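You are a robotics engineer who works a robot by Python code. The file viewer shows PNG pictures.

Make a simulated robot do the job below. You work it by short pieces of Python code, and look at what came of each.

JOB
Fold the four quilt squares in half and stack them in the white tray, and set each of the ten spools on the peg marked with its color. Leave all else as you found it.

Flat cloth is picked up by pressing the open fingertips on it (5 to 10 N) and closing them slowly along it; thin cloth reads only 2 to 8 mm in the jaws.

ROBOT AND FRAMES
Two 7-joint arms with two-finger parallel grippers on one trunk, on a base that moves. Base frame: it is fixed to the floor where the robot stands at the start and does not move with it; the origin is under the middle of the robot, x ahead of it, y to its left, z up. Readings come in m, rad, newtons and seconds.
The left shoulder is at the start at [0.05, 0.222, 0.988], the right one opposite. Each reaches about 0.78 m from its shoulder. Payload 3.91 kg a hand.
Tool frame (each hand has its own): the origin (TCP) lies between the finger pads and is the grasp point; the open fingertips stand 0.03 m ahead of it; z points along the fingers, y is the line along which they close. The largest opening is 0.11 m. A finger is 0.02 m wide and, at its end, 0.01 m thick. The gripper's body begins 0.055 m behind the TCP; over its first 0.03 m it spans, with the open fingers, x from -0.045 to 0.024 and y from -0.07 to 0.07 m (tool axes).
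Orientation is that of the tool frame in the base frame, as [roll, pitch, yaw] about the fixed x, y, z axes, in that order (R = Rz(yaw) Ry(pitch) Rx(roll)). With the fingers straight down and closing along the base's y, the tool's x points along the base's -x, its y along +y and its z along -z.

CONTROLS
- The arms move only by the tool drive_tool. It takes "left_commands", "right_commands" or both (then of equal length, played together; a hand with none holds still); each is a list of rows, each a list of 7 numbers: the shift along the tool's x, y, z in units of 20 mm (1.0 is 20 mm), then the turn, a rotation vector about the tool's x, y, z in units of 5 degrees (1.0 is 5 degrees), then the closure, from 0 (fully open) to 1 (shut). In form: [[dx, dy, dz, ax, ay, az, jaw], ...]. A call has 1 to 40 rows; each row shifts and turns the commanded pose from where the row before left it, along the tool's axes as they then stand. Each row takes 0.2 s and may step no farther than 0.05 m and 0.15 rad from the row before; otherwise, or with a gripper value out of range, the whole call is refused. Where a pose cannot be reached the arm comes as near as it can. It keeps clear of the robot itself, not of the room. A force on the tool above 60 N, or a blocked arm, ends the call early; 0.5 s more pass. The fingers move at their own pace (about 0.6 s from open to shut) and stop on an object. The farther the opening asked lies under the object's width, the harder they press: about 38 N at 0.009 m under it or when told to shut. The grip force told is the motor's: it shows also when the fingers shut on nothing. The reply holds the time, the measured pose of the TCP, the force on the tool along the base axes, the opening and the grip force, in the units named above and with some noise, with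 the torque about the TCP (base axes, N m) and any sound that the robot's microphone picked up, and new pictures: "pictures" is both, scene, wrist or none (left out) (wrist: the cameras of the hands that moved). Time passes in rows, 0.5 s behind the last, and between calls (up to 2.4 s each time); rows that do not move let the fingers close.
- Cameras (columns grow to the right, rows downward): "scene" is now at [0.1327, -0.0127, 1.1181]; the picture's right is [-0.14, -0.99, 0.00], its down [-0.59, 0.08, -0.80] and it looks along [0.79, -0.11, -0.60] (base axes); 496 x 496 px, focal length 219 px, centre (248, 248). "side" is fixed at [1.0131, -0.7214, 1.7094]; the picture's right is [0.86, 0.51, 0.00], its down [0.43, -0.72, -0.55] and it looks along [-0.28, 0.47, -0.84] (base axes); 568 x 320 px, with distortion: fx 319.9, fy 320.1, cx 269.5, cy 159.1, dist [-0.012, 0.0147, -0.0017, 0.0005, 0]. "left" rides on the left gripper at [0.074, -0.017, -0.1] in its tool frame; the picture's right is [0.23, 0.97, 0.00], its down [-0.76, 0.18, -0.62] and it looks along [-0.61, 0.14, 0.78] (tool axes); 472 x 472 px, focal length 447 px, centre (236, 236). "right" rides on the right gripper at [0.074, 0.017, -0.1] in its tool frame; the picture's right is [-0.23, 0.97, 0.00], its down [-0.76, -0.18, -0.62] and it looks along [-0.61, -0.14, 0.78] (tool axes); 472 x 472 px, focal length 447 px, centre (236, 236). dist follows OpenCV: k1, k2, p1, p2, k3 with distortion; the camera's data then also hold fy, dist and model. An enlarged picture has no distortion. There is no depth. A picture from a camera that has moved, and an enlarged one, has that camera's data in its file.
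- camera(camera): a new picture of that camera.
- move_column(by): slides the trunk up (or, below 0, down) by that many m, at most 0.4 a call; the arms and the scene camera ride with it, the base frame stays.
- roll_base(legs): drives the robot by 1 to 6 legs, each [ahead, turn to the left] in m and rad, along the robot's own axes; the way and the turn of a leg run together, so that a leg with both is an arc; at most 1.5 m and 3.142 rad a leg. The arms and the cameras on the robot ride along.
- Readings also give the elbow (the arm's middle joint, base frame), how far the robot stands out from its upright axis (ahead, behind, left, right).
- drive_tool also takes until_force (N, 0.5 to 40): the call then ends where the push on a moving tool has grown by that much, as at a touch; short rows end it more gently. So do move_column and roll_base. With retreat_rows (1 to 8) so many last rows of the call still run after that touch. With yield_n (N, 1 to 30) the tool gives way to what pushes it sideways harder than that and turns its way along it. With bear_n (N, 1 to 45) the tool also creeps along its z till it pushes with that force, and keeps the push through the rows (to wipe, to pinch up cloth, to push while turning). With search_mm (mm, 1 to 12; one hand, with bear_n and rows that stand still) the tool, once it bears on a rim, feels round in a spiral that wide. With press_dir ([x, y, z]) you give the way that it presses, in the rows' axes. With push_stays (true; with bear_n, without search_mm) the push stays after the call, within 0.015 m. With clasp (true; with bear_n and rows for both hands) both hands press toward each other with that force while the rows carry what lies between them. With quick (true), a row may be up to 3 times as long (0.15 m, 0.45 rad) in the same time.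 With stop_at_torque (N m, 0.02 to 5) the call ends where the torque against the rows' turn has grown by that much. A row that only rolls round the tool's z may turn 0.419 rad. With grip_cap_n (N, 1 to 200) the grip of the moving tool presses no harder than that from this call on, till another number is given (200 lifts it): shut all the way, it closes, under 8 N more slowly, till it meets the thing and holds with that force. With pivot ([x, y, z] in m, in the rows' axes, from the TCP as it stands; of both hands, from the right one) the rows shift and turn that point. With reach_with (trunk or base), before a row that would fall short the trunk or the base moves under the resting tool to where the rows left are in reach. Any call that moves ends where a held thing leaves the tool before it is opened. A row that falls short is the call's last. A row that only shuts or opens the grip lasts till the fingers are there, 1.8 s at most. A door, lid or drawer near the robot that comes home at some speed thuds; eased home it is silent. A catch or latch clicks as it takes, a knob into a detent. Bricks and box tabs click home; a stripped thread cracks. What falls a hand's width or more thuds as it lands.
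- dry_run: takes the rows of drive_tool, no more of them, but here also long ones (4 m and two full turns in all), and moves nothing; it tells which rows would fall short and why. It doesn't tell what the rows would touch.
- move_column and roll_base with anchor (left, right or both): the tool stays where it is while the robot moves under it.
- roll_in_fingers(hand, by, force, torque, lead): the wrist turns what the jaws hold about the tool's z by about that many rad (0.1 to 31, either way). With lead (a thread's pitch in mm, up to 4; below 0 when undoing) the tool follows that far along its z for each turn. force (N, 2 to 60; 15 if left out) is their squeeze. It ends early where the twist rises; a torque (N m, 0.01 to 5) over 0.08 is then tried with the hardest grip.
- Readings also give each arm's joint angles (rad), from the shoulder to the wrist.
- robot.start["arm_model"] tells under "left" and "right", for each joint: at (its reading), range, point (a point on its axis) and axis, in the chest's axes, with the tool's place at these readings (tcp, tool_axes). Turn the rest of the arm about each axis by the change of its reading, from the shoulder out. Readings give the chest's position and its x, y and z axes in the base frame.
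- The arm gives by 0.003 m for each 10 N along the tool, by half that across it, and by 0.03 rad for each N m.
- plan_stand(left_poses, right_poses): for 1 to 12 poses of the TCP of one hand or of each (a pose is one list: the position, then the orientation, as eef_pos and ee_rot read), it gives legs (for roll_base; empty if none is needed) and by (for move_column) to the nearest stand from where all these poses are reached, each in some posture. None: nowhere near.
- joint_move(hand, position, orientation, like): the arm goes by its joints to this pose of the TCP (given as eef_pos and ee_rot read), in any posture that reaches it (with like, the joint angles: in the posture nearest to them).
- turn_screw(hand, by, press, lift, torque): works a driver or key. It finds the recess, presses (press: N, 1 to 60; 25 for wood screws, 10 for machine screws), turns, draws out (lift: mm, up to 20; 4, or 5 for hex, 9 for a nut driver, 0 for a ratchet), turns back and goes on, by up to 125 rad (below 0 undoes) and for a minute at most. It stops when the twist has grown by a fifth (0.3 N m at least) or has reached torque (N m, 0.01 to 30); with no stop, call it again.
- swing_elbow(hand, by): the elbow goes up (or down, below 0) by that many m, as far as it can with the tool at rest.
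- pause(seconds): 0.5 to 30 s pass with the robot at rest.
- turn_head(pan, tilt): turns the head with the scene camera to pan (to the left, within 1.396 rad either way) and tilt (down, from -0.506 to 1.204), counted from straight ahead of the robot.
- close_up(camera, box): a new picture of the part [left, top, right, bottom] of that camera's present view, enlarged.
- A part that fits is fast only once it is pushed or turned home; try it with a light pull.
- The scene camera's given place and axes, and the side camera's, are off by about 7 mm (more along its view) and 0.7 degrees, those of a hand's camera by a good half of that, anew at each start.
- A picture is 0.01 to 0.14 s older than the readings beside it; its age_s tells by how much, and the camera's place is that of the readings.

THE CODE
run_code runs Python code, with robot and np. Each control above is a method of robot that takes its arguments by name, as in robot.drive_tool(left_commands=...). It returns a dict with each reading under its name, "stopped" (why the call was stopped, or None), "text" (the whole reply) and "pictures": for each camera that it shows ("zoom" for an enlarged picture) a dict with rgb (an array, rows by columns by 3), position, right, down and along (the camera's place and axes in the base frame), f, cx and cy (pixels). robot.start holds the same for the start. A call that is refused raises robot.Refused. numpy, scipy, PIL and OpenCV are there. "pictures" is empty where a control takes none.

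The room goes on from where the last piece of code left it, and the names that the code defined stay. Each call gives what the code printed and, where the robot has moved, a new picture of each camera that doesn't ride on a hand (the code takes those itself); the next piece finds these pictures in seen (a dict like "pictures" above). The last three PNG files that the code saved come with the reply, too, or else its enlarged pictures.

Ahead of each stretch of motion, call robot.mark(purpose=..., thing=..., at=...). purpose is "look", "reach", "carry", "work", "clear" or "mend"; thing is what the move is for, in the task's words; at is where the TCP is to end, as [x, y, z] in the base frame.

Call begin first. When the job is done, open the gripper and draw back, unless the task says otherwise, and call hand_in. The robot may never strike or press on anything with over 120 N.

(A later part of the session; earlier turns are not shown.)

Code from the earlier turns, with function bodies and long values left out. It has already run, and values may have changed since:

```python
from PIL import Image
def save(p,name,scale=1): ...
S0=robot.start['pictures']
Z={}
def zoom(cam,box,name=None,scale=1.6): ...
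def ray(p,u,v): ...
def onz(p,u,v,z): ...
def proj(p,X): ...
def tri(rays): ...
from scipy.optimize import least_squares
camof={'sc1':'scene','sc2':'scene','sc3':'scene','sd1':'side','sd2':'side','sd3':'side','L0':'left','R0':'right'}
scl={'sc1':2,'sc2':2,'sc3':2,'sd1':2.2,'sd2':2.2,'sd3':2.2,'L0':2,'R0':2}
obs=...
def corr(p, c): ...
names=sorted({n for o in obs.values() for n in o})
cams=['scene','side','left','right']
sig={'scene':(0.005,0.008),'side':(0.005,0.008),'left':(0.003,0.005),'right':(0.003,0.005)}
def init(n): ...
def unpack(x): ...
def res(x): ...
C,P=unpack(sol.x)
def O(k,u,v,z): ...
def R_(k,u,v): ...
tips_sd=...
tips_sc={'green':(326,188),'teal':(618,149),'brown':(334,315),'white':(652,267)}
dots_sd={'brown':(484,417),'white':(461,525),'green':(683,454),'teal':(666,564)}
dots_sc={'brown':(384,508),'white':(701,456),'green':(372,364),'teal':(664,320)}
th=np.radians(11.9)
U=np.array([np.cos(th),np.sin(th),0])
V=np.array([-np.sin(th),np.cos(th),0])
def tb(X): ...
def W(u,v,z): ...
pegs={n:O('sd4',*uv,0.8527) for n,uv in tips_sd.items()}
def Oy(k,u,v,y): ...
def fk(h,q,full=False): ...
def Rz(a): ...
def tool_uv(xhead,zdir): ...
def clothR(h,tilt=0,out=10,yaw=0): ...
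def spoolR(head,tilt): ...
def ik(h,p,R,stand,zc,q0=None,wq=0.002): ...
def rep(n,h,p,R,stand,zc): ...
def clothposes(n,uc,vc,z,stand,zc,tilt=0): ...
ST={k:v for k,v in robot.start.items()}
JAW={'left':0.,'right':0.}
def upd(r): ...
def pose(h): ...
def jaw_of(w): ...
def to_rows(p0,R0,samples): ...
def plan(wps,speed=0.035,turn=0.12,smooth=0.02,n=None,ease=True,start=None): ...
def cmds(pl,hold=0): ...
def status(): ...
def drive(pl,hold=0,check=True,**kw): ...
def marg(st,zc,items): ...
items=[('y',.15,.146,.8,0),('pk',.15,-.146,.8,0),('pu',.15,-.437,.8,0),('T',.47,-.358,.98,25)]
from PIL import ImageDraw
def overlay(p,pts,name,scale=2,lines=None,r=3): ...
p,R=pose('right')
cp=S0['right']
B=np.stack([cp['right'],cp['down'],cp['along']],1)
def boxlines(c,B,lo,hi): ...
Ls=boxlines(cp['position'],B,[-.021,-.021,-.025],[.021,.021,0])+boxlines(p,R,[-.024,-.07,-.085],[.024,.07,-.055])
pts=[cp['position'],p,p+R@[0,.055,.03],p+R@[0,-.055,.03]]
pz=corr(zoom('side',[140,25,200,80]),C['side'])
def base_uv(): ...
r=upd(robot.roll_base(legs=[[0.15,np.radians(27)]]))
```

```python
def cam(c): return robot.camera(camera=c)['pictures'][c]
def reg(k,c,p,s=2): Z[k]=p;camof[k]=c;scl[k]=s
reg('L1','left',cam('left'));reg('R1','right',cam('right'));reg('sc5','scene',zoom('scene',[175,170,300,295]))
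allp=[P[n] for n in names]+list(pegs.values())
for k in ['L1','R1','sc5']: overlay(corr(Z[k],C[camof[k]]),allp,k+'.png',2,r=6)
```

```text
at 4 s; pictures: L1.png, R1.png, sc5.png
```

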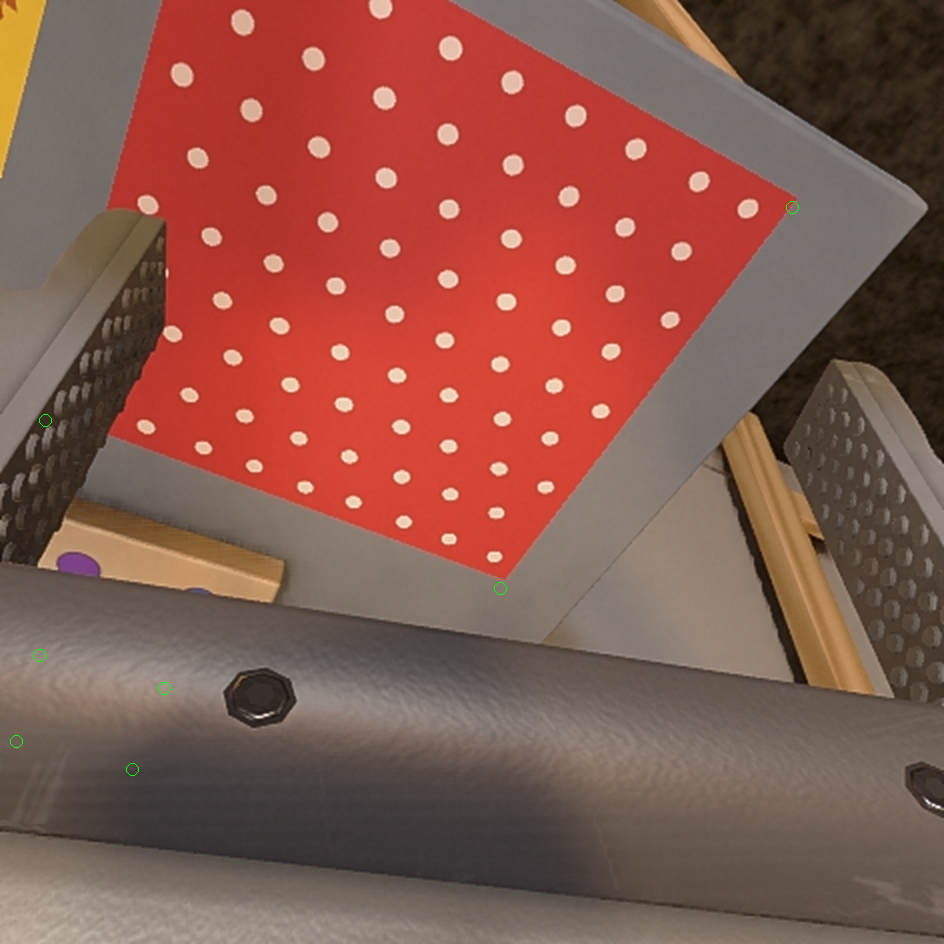

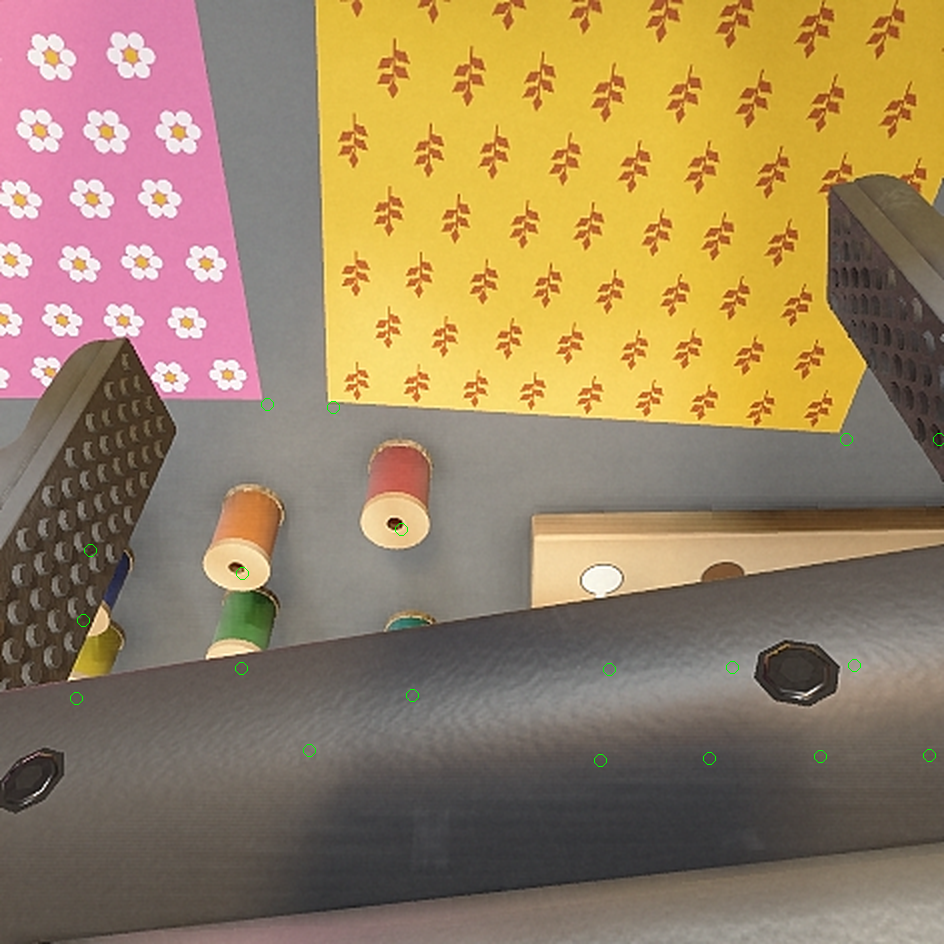

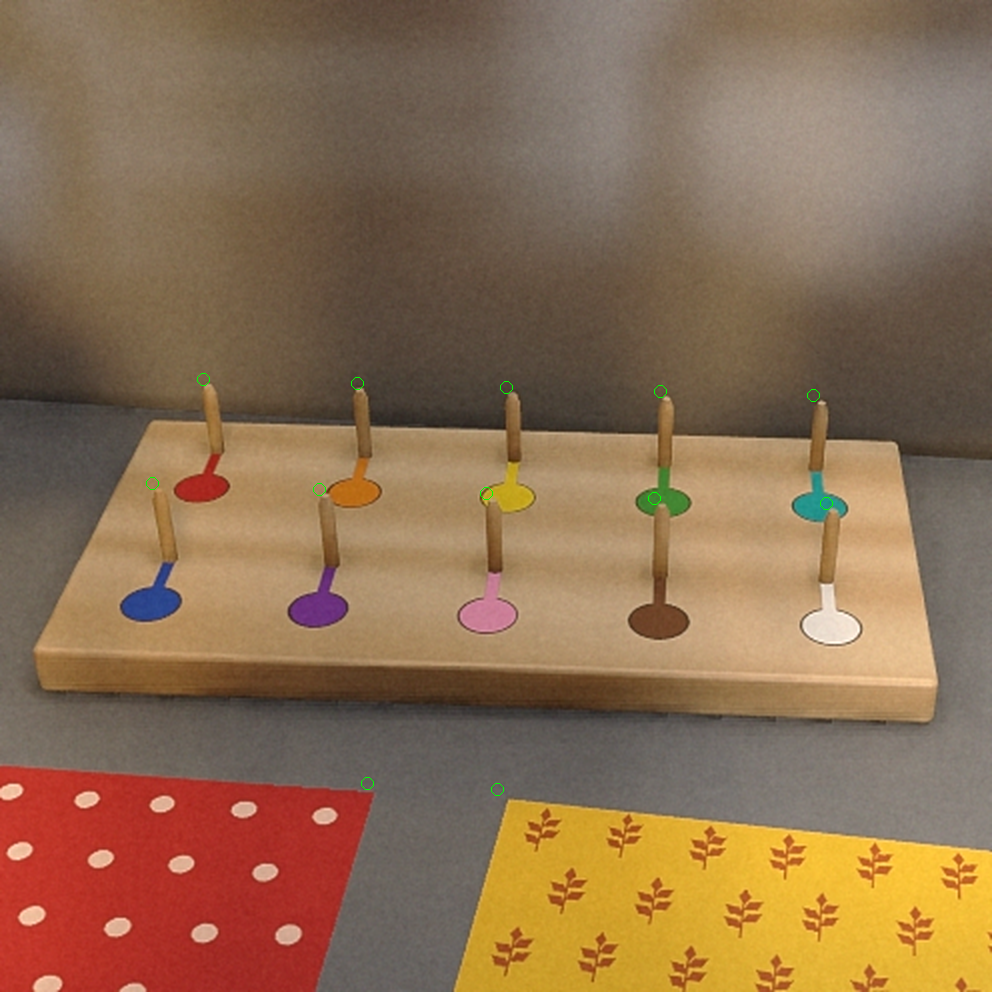

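```python
obs['L1']={'red_nl':(798,197),'red_fl':(506,581)}
obs['R1']={'pnk_fl':(262,399),'yel_fr':(328,402),'yel_fl':(839,433),'s_red':(394.5,523.5),'s_orange':(236,568),'d_white':(602,579)}
obs['sc5']={'red_fr':(374,792),'yel_fl':(509,799),'p_red':(209,385),'p_orange':(361,389),'p_yellow':(513,393),'p_green':(667,398),'p_teal':(822,403),'p_blue':(158,490),'p_purple':(325,495),'p_pink':(493,500),'p_brown':(662,505),'p_white':(833,510),
 'd_red':(202,487.5),'d_orange':(354.5,492),'d_yellow':(508.5,496.5),'d_green':(663.5,501.5),'d_teal':(819.5,506),'d_blue':(151,603.5),'d_purple':(318,609),'d_pink':(488,615),'d_brown':(659,621),'d_white':(831,627)}
obs['sd4']={**{'p_'+k:v for k,v in tips_sd.items()},**{'d_'+k:v for k,v in dots_sd.items()},'d_blue':(545.5,126.5),'d_purple':(525.5,218),'d_pink':(505.5,315),'d_red':(729.5,157.5),'d_orange':(714.5,251),'d_yellow':(699,350),'red_fr':(331,270),'yel_fl':(311,340),'s_red':(266,637)}
obs['sc4']={**{'p_'+k:v for k,v in tips_sc.items()},**{'d_'+k:v for k,v in dots_sc.items()}}
obs['sd5']={'s_pink':(406,571),'s_white':(509,613),'pur_fl':(465,205),'pur_fr':(322,577),'pur_nl':(120,93),'pnk_fr':(491,145),'pnk_nr':(142,54),'s_yellow':(786,16)}
standof={k:0 for k in obs};standof.update({'L1':1,'R1':1,'sc5':1})
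standxy={0:(0,0),1:tuple(ST['robot x, y, heading'][:2])}
def shiftcam(q,b,c):
    R=Rz(b[2]);c=np.r_[c,0];q=dict(q);q['position']=R@(q['position']-c)+c+np.r_[b[:2],0]
    for a in('right','down','along'): q[a]=R@q[a]
    return q
def zcls(n): return {'s_':1,'p_':2,'d_':3}.get(n[:2],0)
ZC=np.array([.8009,.8456,.8527,.8212]);BO={0:np.zeros(3)}
ZPRI=[]
def bundle(sb=(0.004,0.004,0.006),verbose=True):
    global C,P,ZC,BO,names
    names=sorted({n for o in obs.values() for n in o});sts=sorted(set(standxy)-{0})
    def ini(n):
        if n in P: return P[n][:2]
        for k,o in obs.items():
            if n in o: return O(k,*o[n],ZC[zcls(n)])[:2]
    nb=28+3*len(sts)
    def unp(x):
        return ({c:x[6*i:6*i+6] for i,c in enumerate(cams)},x[24:28],{0:np.zeros(3),**{s:x[28+3*i:31+3*i] for i,s in enumerate(sts)}},
            {n:np.r_[x[nb+2*i:nb+2+2*i],x[24+zcls(n)]] for i,n in enumerate(names)})
    def rs(x,lab=None):
        C,zc_,B,P=unp(x);r=[]
        for k,o in obs.items():
            q=corr(Z[k],C[camof[k]]);s=0 if camof[k]=='side' else standof[k]
            q=shiftcam(q,B[s],standxy[s])
            for n,uv in o.items():
                e=(proj(q,P[n])-np.array(uv)/scl[k]);r+=list(e/0.6)
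                if lab is not None and np.linalg.norm(e)>1.3: lab.append((k,n,np.round(e,1)))
        for c in cams: r+=list(C[c][:3]/sig[c][0])+list(C[c][3:]/sig[c][1])
        for s in sts: r+=list(B[s]/np.array(sb))
        for i,z,sg in ZPRI: r.append((zc_[i]-z)/sg)
        return np.array(r)
    x0=np.r_[np.concatenate([C[c] for c in cams]),ZC,np.concatenate([BO.get(s,np.zeros(3)) for s in sts]),np.concatenate([ini(n) for n in names])]
    sol=least_squares(rs,x0,x_scale=0.01,loss='soft_l1',f_scale=2,max_nfev=30);C,ZC,BO,P=unp(sol.x)
    lab=[];rs(sol.x,lab)
    sd=np.sqrt(np.diag(np.linalg.pinv(sol.jac.T@sol.jac)))
    if verbose: print('cost',sol.cost,'n',len(sol.fun),'\nC',C,'\nZC',ZC,sd[24:28],'\nBO',BO,sd[28:nb],'\nbad',lab)
bundle()
for n in names:
    if n[:3] in('red','yel'): print(n,tb(P[n]))
```

```text
cost 18.988772845853276 n 261 
C {'scene': array([0.0051, 0.0066, 0.0047, 0.0039, 0.0045, 0.006 ]), 'side': array([ 0.0007, -0.002 ,  0.0002,  0.0023, -0.0039,  0.0015]), 'left': array([-0.0002,  0.0016, -0.0027, -0.0022, -0.0037, -0.0001]), 'right': array([ 0.0007,  0.0003,  0.0012, -0.0007,  0.0015, -0.0016])} 
ZC [0.801  0.8457 0.8526 0.8211] [0.0027 0.0027 0.0027 0.0027] 
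BO {0: array([0., 0., 0.]), 1: array([0.0023, 0.0027, 0.0001])} [0.0016 0.0016 0.0015] 
bad [('sd2', 'pnk_nl', array([ 1.6, -0.5]))]
red_fl [0.2712 0.5661 0.801 ]
red_fr [0.2773 0.3134 0.801 ]
red_nl [0.021  0.5601 0.801 ]
red_nr [0.0267 0.3086 0.801 ]
yel_fl [0.2796 0.2664 0.801 ]
yel_fr [0.2712 0.0154 0.801 ]
yel_nl [0.0289 0.2753 0.801 ]
yel_nr [0.0207 0.0237 0.801 ]
at 4 s; pictures: none, as the robot has not moved
```

```python
CUR=1
def torep(X,s=None):
    s=CUR if s is None else s;b=BO[s];c=np.r_[standxy[s],0]
    return Rz(-b[2])@(np.array(X)-c-np.r_[b[:2],0])+c
def cq(p,c,s=None):
    s=CUR if s is None else s
    q=corr(p,C[c]);return q if c=='side' else shiftcam(q,BO[s],standxy[s])
OUT=7;HALF=0.103
def clothframe(c):
    q=[P[c+'_'+s] for s in['nl','fl','fr','nr']];cen=np.mean(q,0)
    a=q[1]-q[0]+q[2]-q[3];b=q[0]-q[3]+q[1]-q[2]
    yaw=(np.arctan2(a[1],a[0])+np.arctan2(b[1],b[0])-np.pi/2)/2
    return cen,yaw
def pair(cen,yaw,z,jaw,tilt=0,half=None):
    """fingertip midpoints at height z on the line through cen; yaw in base frame"""
    half=HALF if half is None else half;o={}
    for h,s in(('left',1),('right',-1)):
        R=Rz(yaw)@clothR(h,tilt,OUT);tip=np.r_[cen[:2],z]+Rz(yaw)@np.array([0,s*half,0])
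        o[h]=(torep(tip)-0.03*R[:,2],R,jaw)
    return o
def seq(*ps): return {h:[p[h] for p in ps] for h in('left','right')}
cen,yaw=clothframe('red');print(tb(cen),np.degrees(yaw-th))
J0=jaw_of(0.06)
pl=plan(seq(pair(cen,yaw,0.87,J0),pair(cen,yaw,0.822,J0)),speed=0.04,turn=0.13)
print(len(pl['left']),[round(np.linalg.norm(a[0]-b[0]),3) for a,b in zip(pl['left'],pl['right'])])
robot.mark(purpose='reach',thing='red quilt square',at=list(pl['left'][-1][0]))
r=drive(pl,pictures='wrist');status()
reg('L2','left',cam('left'));reg('R2','right',cam('right'))
mid=[(P['red_nl']+P['red_fl'])/2,(P['red_nr']+P['red_fr'])/2]
for k in['L2','R2']: overlay(cq(Z[k],camof[k]),[P[n] for n in names],k+'.png',2,[mid,[P['red_nl'],P['red_fl']],[P['red_nr'],P['red_fr']]],r=6)
```

```text
[0.1491 0.4371 0.801 ] 1.2815443776826672
18 [np.float64(0.343), np.float64(0.336), np.float64(0.327), np.float64(0.318), np.float64(0.309), np.float64(0.3), np.float64(0.29), np.float64(0.281), np.float64(0.272), np.float64(0.263), np.float64(0.255), np.float64(0.246), np.float64(0.237), np.float64(0.228), np.float64(0.22), np.float64(0.214), np.float64(0.213), np.float64(0.213)]
t 7.9 stopped None base [0.1466, 0.0345, 0.476] chest [0.1453, 0.0352, 1.0885]
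left uvz [0.1441 0.5415 0.8511] F [0.4, 0.7, -1.5] w 0.0598 g 0.1 q [1.634, 0.742, -1.838, 1.349, -1.356, 1.321, -1.258] elbow z 1.098
right uvz [0.1485 0.329  0.8511] F [0.3, -1.4, 0.4] w 0.0589 g 0.0 q [1.808, 0.051, -2.079, 1.354, -1.183, 1.038, -0.168] elbow z 1.149
at 8 s; pictures: scene, side, L2.png, R2.png
```

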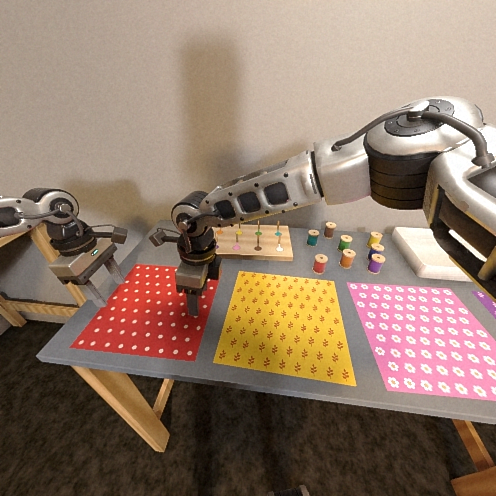

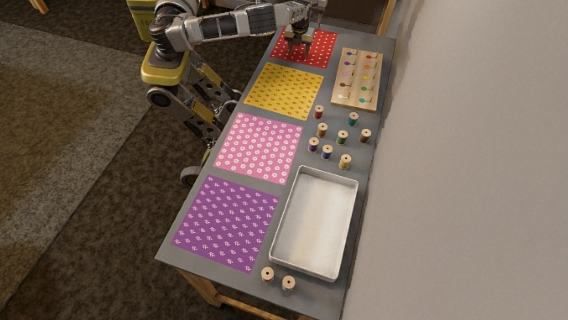

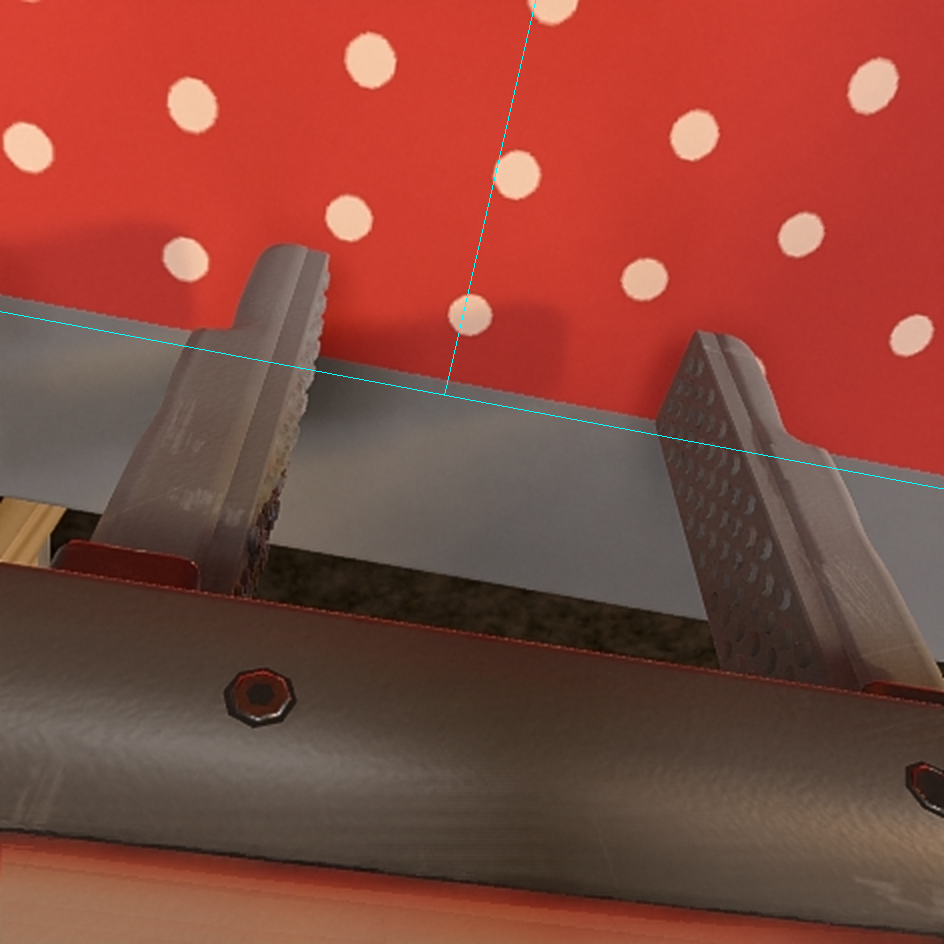

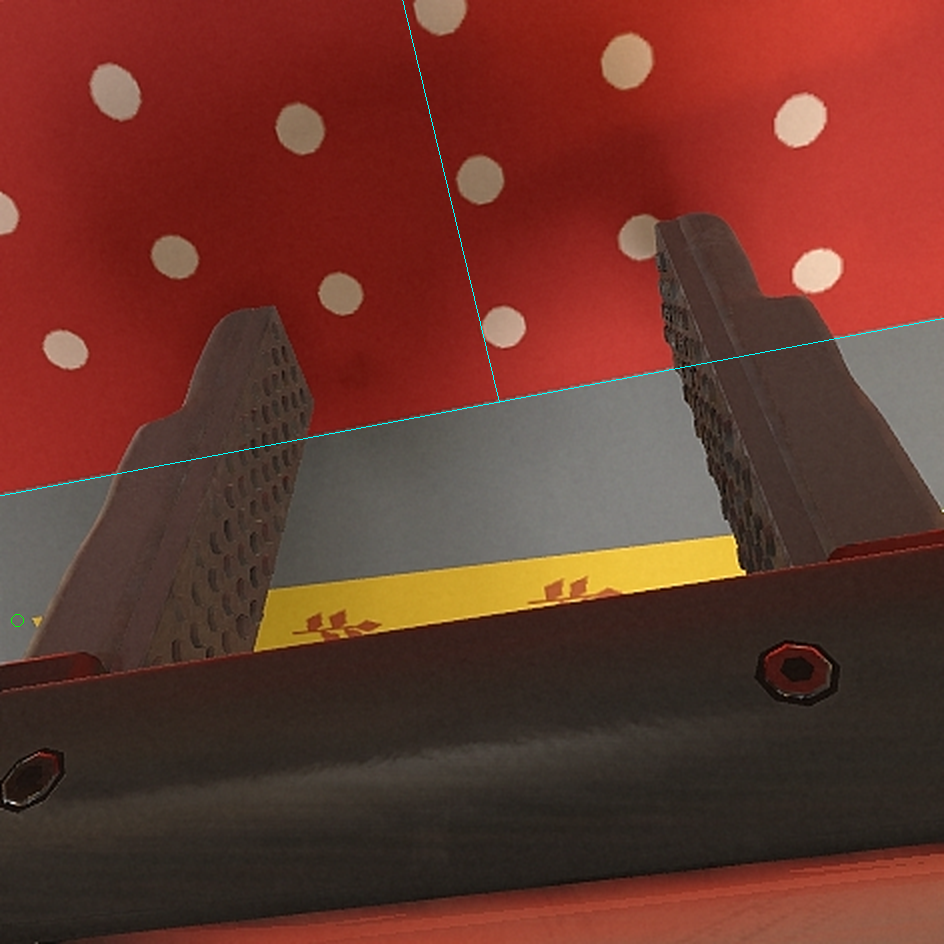

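```python
from scipy import ndimage as ndi
def dots(k):
    im=Z[k]['rgb'].astype(float);ratio=im[...,1]/(im[...,0]+1)
    m=ratio>0.55;lab,n=ndi.label(m);out=[]
    for i in range(1,n+1):
        b=lab==i;a=b.sum()
        if a<6 or a>900: continue
        ys,xs=np.nonzero(b)
        if xs.min()==0 or ys.min()==0 or xs.max()==b.shape[1]-1 or ys.max()==b.shape[0]-1: continue
        ring=ndi.binary_dilation(b,iterations=4)&~ndi.binary_dilation(b,iterations=2)
        if ratio[ring].max()>0.45: continue
        out.append(((xs.mean()+.5)*scl[k],(ys.mean()+.5)*scl[k]))
    return out
def O(k,u,v,z): return onz(cq(Z[k],camof[k],standof.get(k,0)),u/scl[k],v/scl[k],z)
standof.update({'L2':1,'R2':1});obs['L2']={};obs['R2']={'yel_fr':(0,0)};obs['R2']={'yel_fl':(32,619)}
ref=[(uv,O('sd1',*uv,ZC[0])) for uv in dots('sd1')];print(len(ref))
for k in['L1','L2','R2']:
    for j,uv in enumerate(dots(k)):
        X=O(k,*uv,ZC[0]);dd=[np.linalg.norm(X-x) for _,x in ref];i=int(np.argmin(dd))
        if dd[i]<0.009 and (k!='L1' or j%4==0 or True):
            if k=='L1' and j%4 and not any(f'rd{i}' in obs[a] for a in('L2','R2')): continue
            obs[k][f'rd{i}']=uv;obs['sd1'][f'rd{i}']=ref[i][0]
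            if k!='L1' : print(k,i,np.round([(X-ref[i][1])@U*1000,(X-ref[i][1])@V*1000],1))
# fingertip corners: (hand, picture, opening, side, near/far, px)
def toolcam(h,k,pR):
    p,R=pR;q=dict(Z[k]);q['position']=R.T@(q['position']-p)
    for a in('right','down','along'): q[a]=R.T@q[a]
    return q
TC={'left':toolcam('left','L2',pose('left')),'right':toolcam('right','R2',pose('right'))}
FT=[('left',.11,-1,0,(165,220)),('left',.11,-1,1,(165,327)),('left',.11,1,0,(833,361)),('left',.11,1,1,(785,447)),
('left',.0596,-1,0,(329,255)),('left',.0596,1,0,(698,331)),('left',.0596,1,1,(657,423)),
('right',.11,-1,0,(126,338)),('right',.11,-1,1,(177,430)),('right',.11,1,0,(829,186)),('right',.11,1,1,(828,299)),
('right',.0594,-1,0,(274,306)),('right',.0594,-1,1,(315,403)),('right',.0594,1,0,(656,224))]
for h,w,s,f,uv in FT:
    print(h,w,s,f,onz(corr(TC[h],C[h]),uv[0]/2,uv[1]/2,0.03)*1000, onz(TC[h],uv[0]/2,uv[1]/2,0.03)*1000)
```

```text
71
L2 14 [-4.4 -1.9]
L2 9 [-3.9 -1.4]
L2 12 [-4.3 -2.3]
L2 8 [-3.8 -2.4]
L2 11 [-4.7 -1.4]
L2 7 [-4.1 -2.5]
L2 6 [-4.6 -2.1]
L2 3 [-3.7 -2.5]
L2 2 [-3.9 -2.3]
L2 0 [-4.2 -2.6]
R2 59 [4.9 1.5]
R2 45 [4.4 0.9]
R2 64 [5.1 1.3]
R2 52 [4.4 0.7]
R2 60 [4.4 0.9]
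R2 54 [3.9 1.3]
R2 61 [4.  0.9]
R2 66 [4.6 1.1]
R2 56 [4.  0.3]
left 0.11 -1 0 [  8.2831 -50.7426  30.    ] [  9.8896 -49.1218  30.    ]
left 0.11 -1 1 [-11.07   -50.4363  30.    ] [ -8.941 -48.768  30.   ]
left 0.11 1 0 [ 8.4031 62.7076 30.    ] [10.1208 61.6272 30.    ]
left 0.11 1 1 [-10.7639  62.7867  30.    ] [-8.5674 61.714  30.    ]
left 0.0596 -1 0 [  8.2447 -25.0523  30.    ] [  9.878  -24.0829  30.    ]
left 0.0596 1 0 [ 8.6491 37.6655 30.    ] [10.3353 37.1417 30.    ]
left 0.0596 1 1 [-10.9961  37.6135  30.    ] [-8.8105 37.1111 30.    ]
right 0.11 -1 0 [ 12.1784 -55.6562  30.    ] [ 13.185  -56.6883  30.    ]
right 0.11 -1 1 [ -7.3215 -55.4665  30.    ] [ -6.4107 -56.5323  30.    ]
right 0.11 1 0 [12.2899 58.1232 30.    ] [13.053  57.6944 30.    ]
right 0.11 1 1 [-6.9026 58.2972 30.    ] [-6.2328 57.8234 30.    ]
right 0.0594 -1 0 [ 12.2041 -29.4767  30.    ] [ 13.1546 -30.3691  30.    ]
right 0.0594 -1 1 [ -7.3801 -29.3217  30.    ] [ -6.5254 -30.2508  30.    ]
right 0.0594 1 0 [12.1691 32.4493 30.    ] [12.9867 31.885  30.    ]
at 8 s; pictures: none, as the robot has not moved
```

```python
from scipy.sparse import lil_matrix
FG=np.array([0.0095,0.0005,0.03])
def bundle(sb=(0.004,0.004,0.006),verbose=True):
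    global C,P,ZC,BO,names,FG
    names=sorted({n for o in obs.values() for n in o});sts=sorted(set(standxy)-{0});ix={n:i for i,n in enumerate(names)}
    def ini(n):
        if n in P: return P[n][:2]
        for k,o in obs.items():
            if n in o: return O(k,*o[n],ZC[zcls(n)])[:2]
    nb=31+3*len(sts);cl=np.array([zcls(n) for n in names])
    OB={k:(np.array([ix[n] for n in o]),np.array(list(o.values()),float)/scl[k]) for k,o in obs.items() if o}
    def pr(q,X):
        d=X-q['position'];w=d@q['along'];return np.stack([q['cx']+q['f']*(d@q['right'])/w,q['cy']+q['f']*(d@q['down'])/w],1)
    def unp(x):
        return ({c:x[6*i:6*i+6] for i,c in enumerate(cams)},x[24:28],x[28:31],{0:np.zeros(3),**{s:x[31+3*i:34+3*i] for i,s in enumerate(sts)}},np.c_[x[nb:].reshape(-1,2),x[24+cl]])
    def rs(x,lab=None):
        C,zc_,fg,B,X=unp(x);r=[]
        for k,(ii,uv) in OB.items():
            q=corr(Z[k],C[camof[k]]);s=0 if camof[k]=='side' else standof[k]
            q=shiftcam(q,B[s],standxy[s]);e=pr(q,X[ii])-uv
            sg=0.6 if camof[k] in('side','scene') else 1.2
            r.append(e.ravel()/sg)
            if lab is not None: lab+=[(k,names[i],np.round(a,1)) for i,a in zip(ii,e) if np.linalg.norm(a)>2.3*sg]
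        for h in TC:
            q=corr(TC[h],C[h]);F=[f for f in FT if f[0]==h]
            e=pr(q,np.array([[fg[0]*(1-2*f),s*(w/2+fg[1]),fg[2]] for _,w,s,f,_ in F]))-np.array([f[4] for f in F])/2
            r.append(e.ravel()/1.0)
            if lab is not None: lab.append((h,np.round(np.abs(e).max(),1)))
        r.append((fg-[0.0095,0,0.03])/[0.001,0.001,0.001])
        for c in cams: r+=[C[c][:3]/sig[c][0],C[c][3:]/sig[c][1]]
        for s in sts: r.append(B[s]/np.array(sb))
        for i,z,sg in ZPRI: r.append([(zc_[i]-z)/sg])
        return np.concatenate(r)
    x0=np.r_[np.concatenate([C[c] for c in cams]),ZC,FG,np.concatenate([BO.get(s,np.zeros(3)) for s in sts]),np.concatenate([ini(n) for n in names])]
    sol=least_squares(rs,x0,x_scale=0.01,loss='soft_l1',f_scale=2,max_nfev=25);C,ZC,FG,BO,X=unp(sol.x);P={n:X[i] for n,i in ix.items()}
    lab=[];rs(sol.x,lab)
    sd=np.sqrt(np.diag(np.linalg.pinv(sol.jac.T@sol.jac)))
    if verbose: print('cost',sol.cost,'n',len(sol.fun),'\nC',C,'\nZC',ZC,sd[24:28],'FG',FG,'\nBO',BO,sd[31:nb],'\nbad',lab)
bundle()
cen,yaw=clothframe('red');print(tb(cen),np.degrees(yaw-th))
tg=pair(cen,yaw,0.822,J0)
for h in tg: print(h,tb(tg[h][0])-tb(pose(h)[0]))
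```

```text
cost 1083.3974791083028 n 432 
C {'scene': array([0.0084, 0.0076, 0.0084, 0.0041, 0.0033, 0.0055]), 'side': array([ 0.0007,  0.0011,  0.0054,  0.0033, -0.0051,  0.0007]), 'left': array([-0.0064, -0.0014, -0.0029, -0.0077, -0.0006,  0.0024]), 'right': array([ 0.0003,  0.0034,  0.0042,  0.007 , -0.0009, -0.0051])} 
ZC [0.7996 0.844  0.851  0.8196] [0.0013 0.0013 0.0013 0.0013] FG [0.0096 0.0012 0.0298] 
BO {0: array([0., 0., 0.]), 1: array([0.    , 0.0001, 0.0015])} [0.0007 0.0011 0.0015] 
bad [('sd2', 'pnk_nl', array([ 1.6, -0.5])), ('sd4', 'yel_fl', array([-1.5,  0.6])), ('R2', 'yel_fl', array([563.1, -64.8])), ('left', np.float64(0.7)), ('right', np.float64(1.5))]
[0.1479 0.4323 0.7996] 1.3019467258227073
left [ 0.0019 -0.0033  0.0007]
right [ 0.002  -0.0041  0.0007]
at 8 s; pictures: none, as the robot has not moved
```

```python
obs['R2']['yel_nl']=obs['R2'].pop('yel_fl');bundle()
cen,yaw=clothframe('red');print(tb(cen),np.degrees(yaw-th))
tg=pair(cen,yaw,0.804,J0)
robot.mark(purpose='reach',thing='red quilt square',at=list(tg['left'][0]))
drive(plan(seq(tg),n=3));status()
robot.mark(purpose='work',thing='red quilt square',at=list(tg['left'][0]))
def pinch(j0,n=10,pre=3,bear=7):
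    rows=[[0,0,0,0,0,0,j0]]*pre+[[0,0,0,0,0,0,float(j0+(1-j0)*(i+1)/n)] for i in range(n)]+[[0,0,0,0,0,0,1.]]
    r=upd(robot.drive_tool(left_commands=rows,right_commands=rows,bear_n=bear,pictures='wrist'));JAW['left']=JAW['right']=1.
    return r
r=pinch(J0);print(r['text'])
save(r['pictures']['left'],'a.png',1.5);save(r['pictures']['right'],'b.png',1.5);zoom('scene',[60,230,240,380],'c',2)
```

```text
cost 32.72613940120467 n 432 
C {'scene': array([0.0094, 0.0069, 0.0087, 0.0046, 0.0005, 0.0035]), 'side': array([ 0.0044,  0.001 ,  0.0018,  0.0024, -0.0062, -0.0023]), 'left': array([-0.0065, -0.0014, -0.0024, -0.0078,  0.    ,  0.0012]), 'right': array([ 0.0002,  0.0026,  0.0051,  0.0012, -0.0003, -0.0018])} 
ZC [0.7994 0.844  0.851  0.8196] [0.0013 0.0013 0.0013 0.0013] FG [0.0095 0.0009 0.0296] 
BO {0: array([0., 0., 0.]), 1: array([-0.    ,  0.001 ,  0.0007])} [0.0006 0.0011 0.0014] 
bad [('sd2', 'pnk_nl', array([ 1.6, -0.5])), ('left', np.float64(1.0)), ('right', np.float64(1.0))]
[0.1486 0.4332 0.7994] 1.4440621976553183
t 8.7 stopped None base [0.1466, 0.0345, 0.476] chest [0.1454, 0.0351, 1.0885]
left uvz [0.1465 0.5394 0.8338] F [1.1, 0.3, -0.5] w 0.0598 g 0.1 q [1.599, 0.728, -1.843, 1.332, -1.37, 1.288, -1.251] elbow z 1.09
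right uvz [0.1514 0.3247 0.834 ] F [-0.7, -1.3, -0.1] w 0.0589 g 0.0 q [1.777, 0.054, -2.098, 1.349, -1.204, 1.012, -0.173] elbow z 1.139
t: 13.7
left_eef_pos: [0.499, 0.4896, 0.8319]
left_ee_rot: [-3.136, -0.122, -1.333]
left_wrist_force: [-1.7, 1.7, 8.7]
left_mean force: [-1.27, 1.04, 6.4]
left_torque: [0.07, -0.01, 0.07]
left_width: 0.0015
left_grip_force: 37.5
left_joint angles: [1.59, 0.726, -1.84, 1.333, -1.375, 1.281, -1.244]
left_elbow: [0.213, 0.526, 1.088]
right_eef_pos: [0.5467, 0.2835, 0.8324]
right_ee_rot: [-3.142, -0.124, 1.803]
right_wrist_force: [-0.9, -1.4, 3.3]
right_mean force: [-0.99, -1.75, 6.44]
right_torque: [0.41, 0.18, -0.01]
right_width: 0.0015
right_grip_force: 38.0
right_joint angles: [1.768, 0.051, -2.096, 1.344, -1.208, 1.009, -0.175]
right_elbow: [0.552, -0.003, 1.137]
left joints allow a turn about the tool's z of: [1.745, -4.363]
right joints allow a turn about the tool's z of: [3.491, -2.793]
trunk travel left (down, up): [-0.33, 0.153]
robot x, y, heading: [0.1466, 0.0345, 0.476]
stands out: [0.59, 0.29, 0.47, 0.29]
chest position: [0.1444, 0.0344, 1.0885]
chest axes: [[0.8885, 0.4588, 0.0013], [-0.4588, 0.8885, 0.0002], [-0.0011, -0.0008, 1.0]]
head pan, tilt: [-0.136, 0.642]
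at 14 s; pictures: scene, side, a.png, b.png, c.png
```

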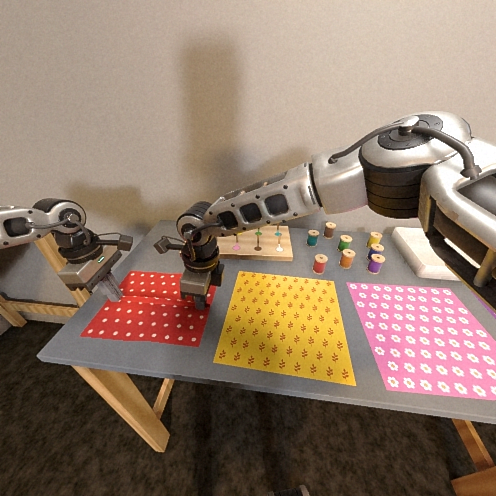

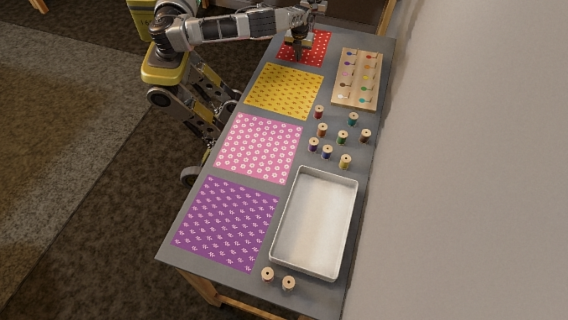

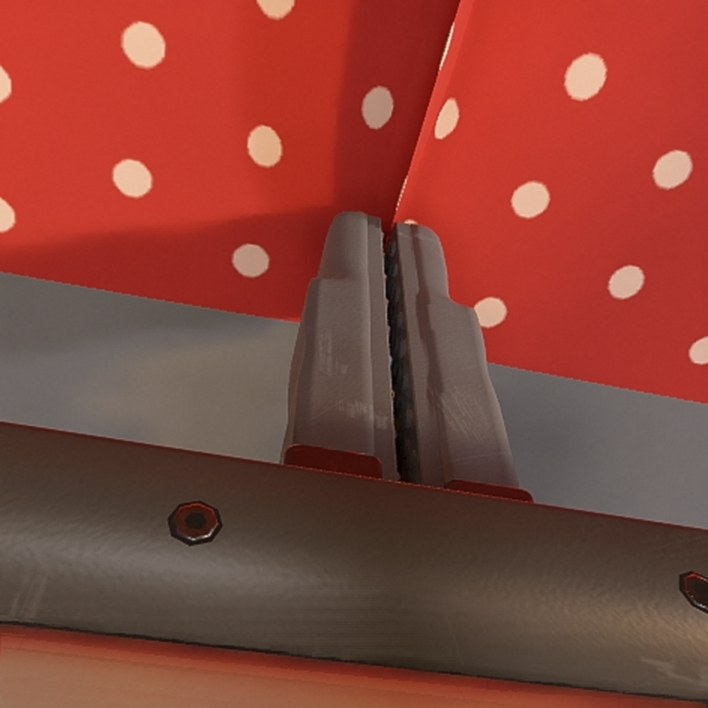

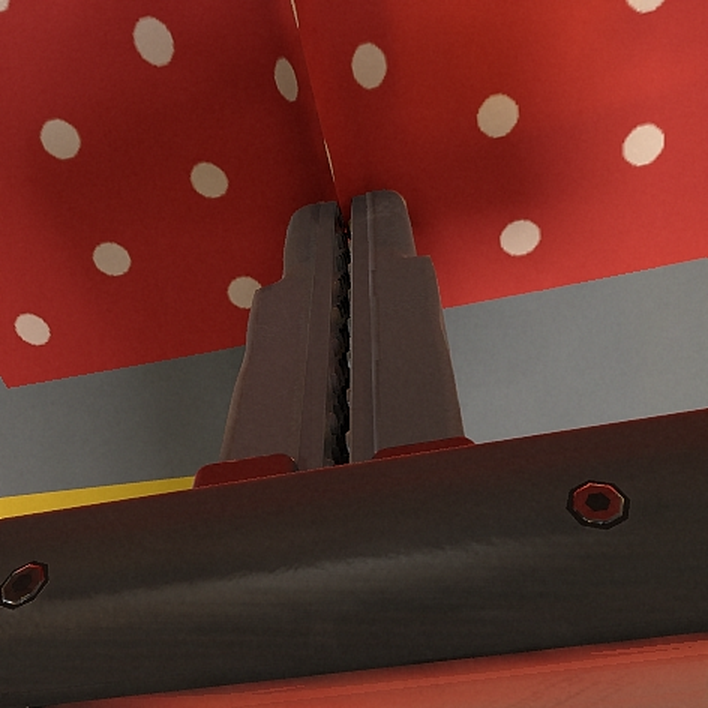

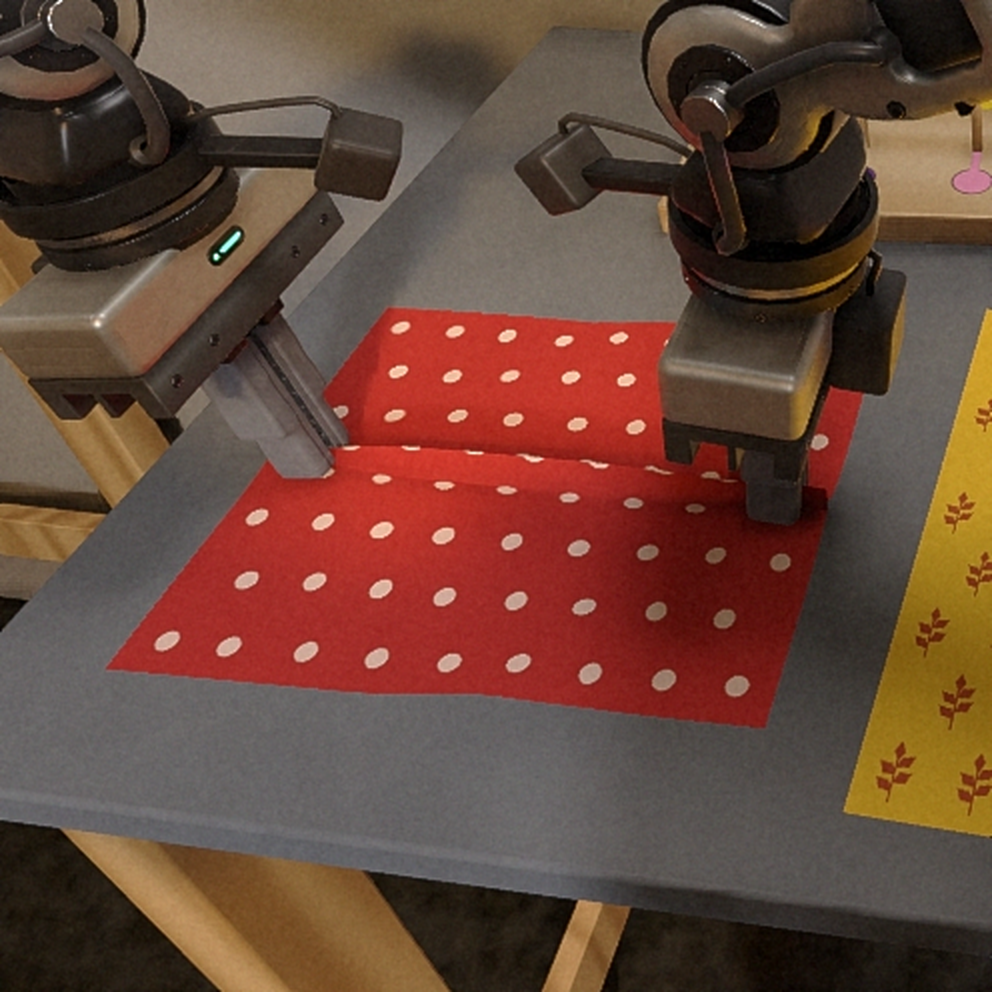

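```python
reg('c','scene',Z['c']);standof['c']=1
for uv in [(106,668),(767,727),(387,309)]: print(tb(O('c',*uv,.8)))
zoom('scene',[95,275,155,335],'a',1.8);zoom('side',[270,20,345,75],'b',2);zoom('left',[180,60,360,240],'d',1.8)
```

```text
[0.0449 0.5541 0.8   ]
[0.0543 0.3052 0.8   ]
[0.2406 0.5603 0.8   ]
at 14 s; pictures: a.png, b.png, d.png
```

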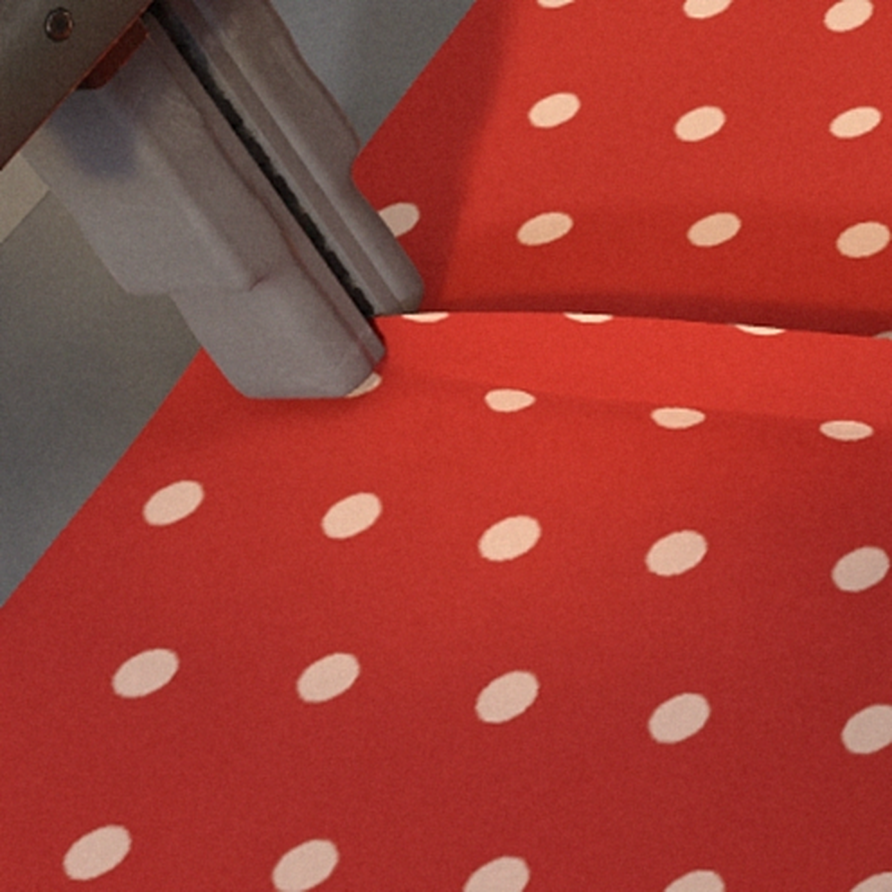

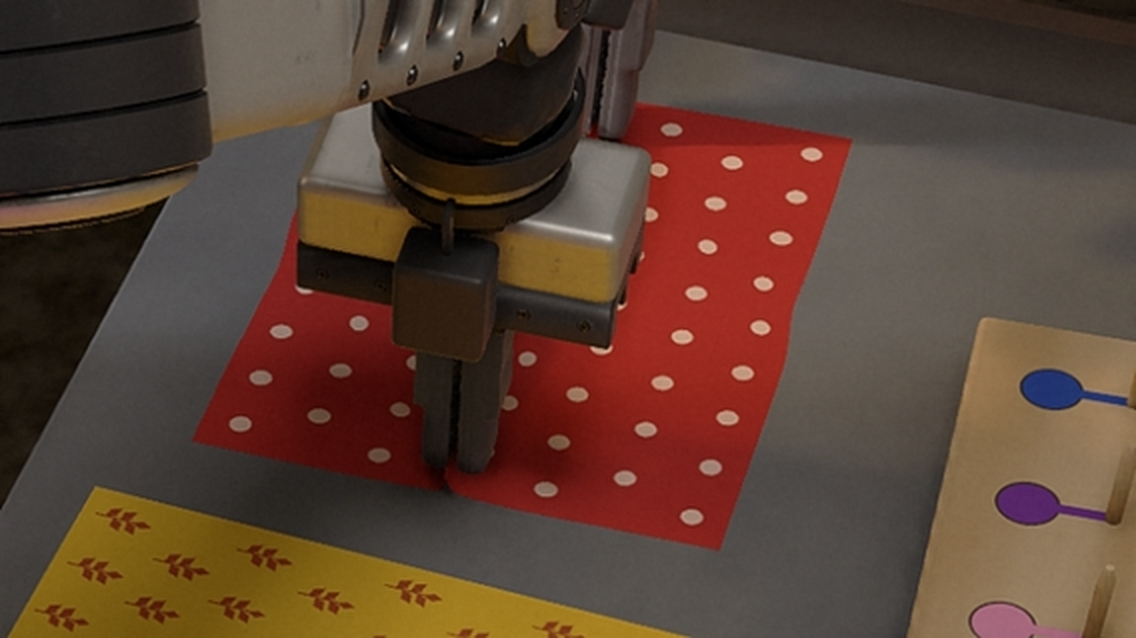

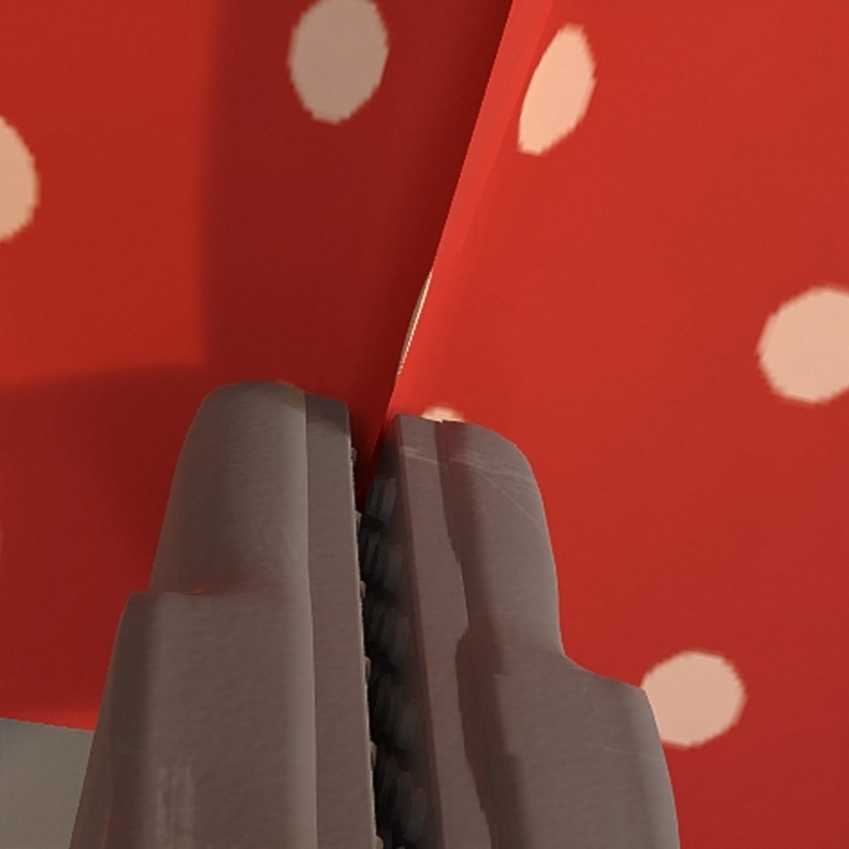

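```python
tg=pair(cen,yaw,0.985,1)
robot.mark(purpose='work',thing='red quilt square',at=list(tg['left'][0]))
r=drive(plan(seq(tg),speed=0.022));status()
zoom('scene',[20,170,260,410],'c',2);zoom('side',[260,0,360,80],'b',2)
```

```text
t 16.4 stopped None base [0.1466, 0.0345, 0.476] chest [0.1454, 0.0351, 1.0887]
left uvz [0.1475 0.5392 1.0099] F [0.6, 0.3, -1.2] w 0.0015 g 37.6 q [1.897, 0.703, -1.745, 1.271, -1.229, 1.648, -1.25] elbow z 1.162
right uvz [0.1525 0.3249 1.0114] F [-0.5, -0.4, -1.2] w 0.0015 g 38.0 q [2.051, 0.099, -1.899, 1.293, -1.005, 1.346, -0.246] elbow z 1.221
at 18 s; pictures: scene, side, c.png, b.png
```

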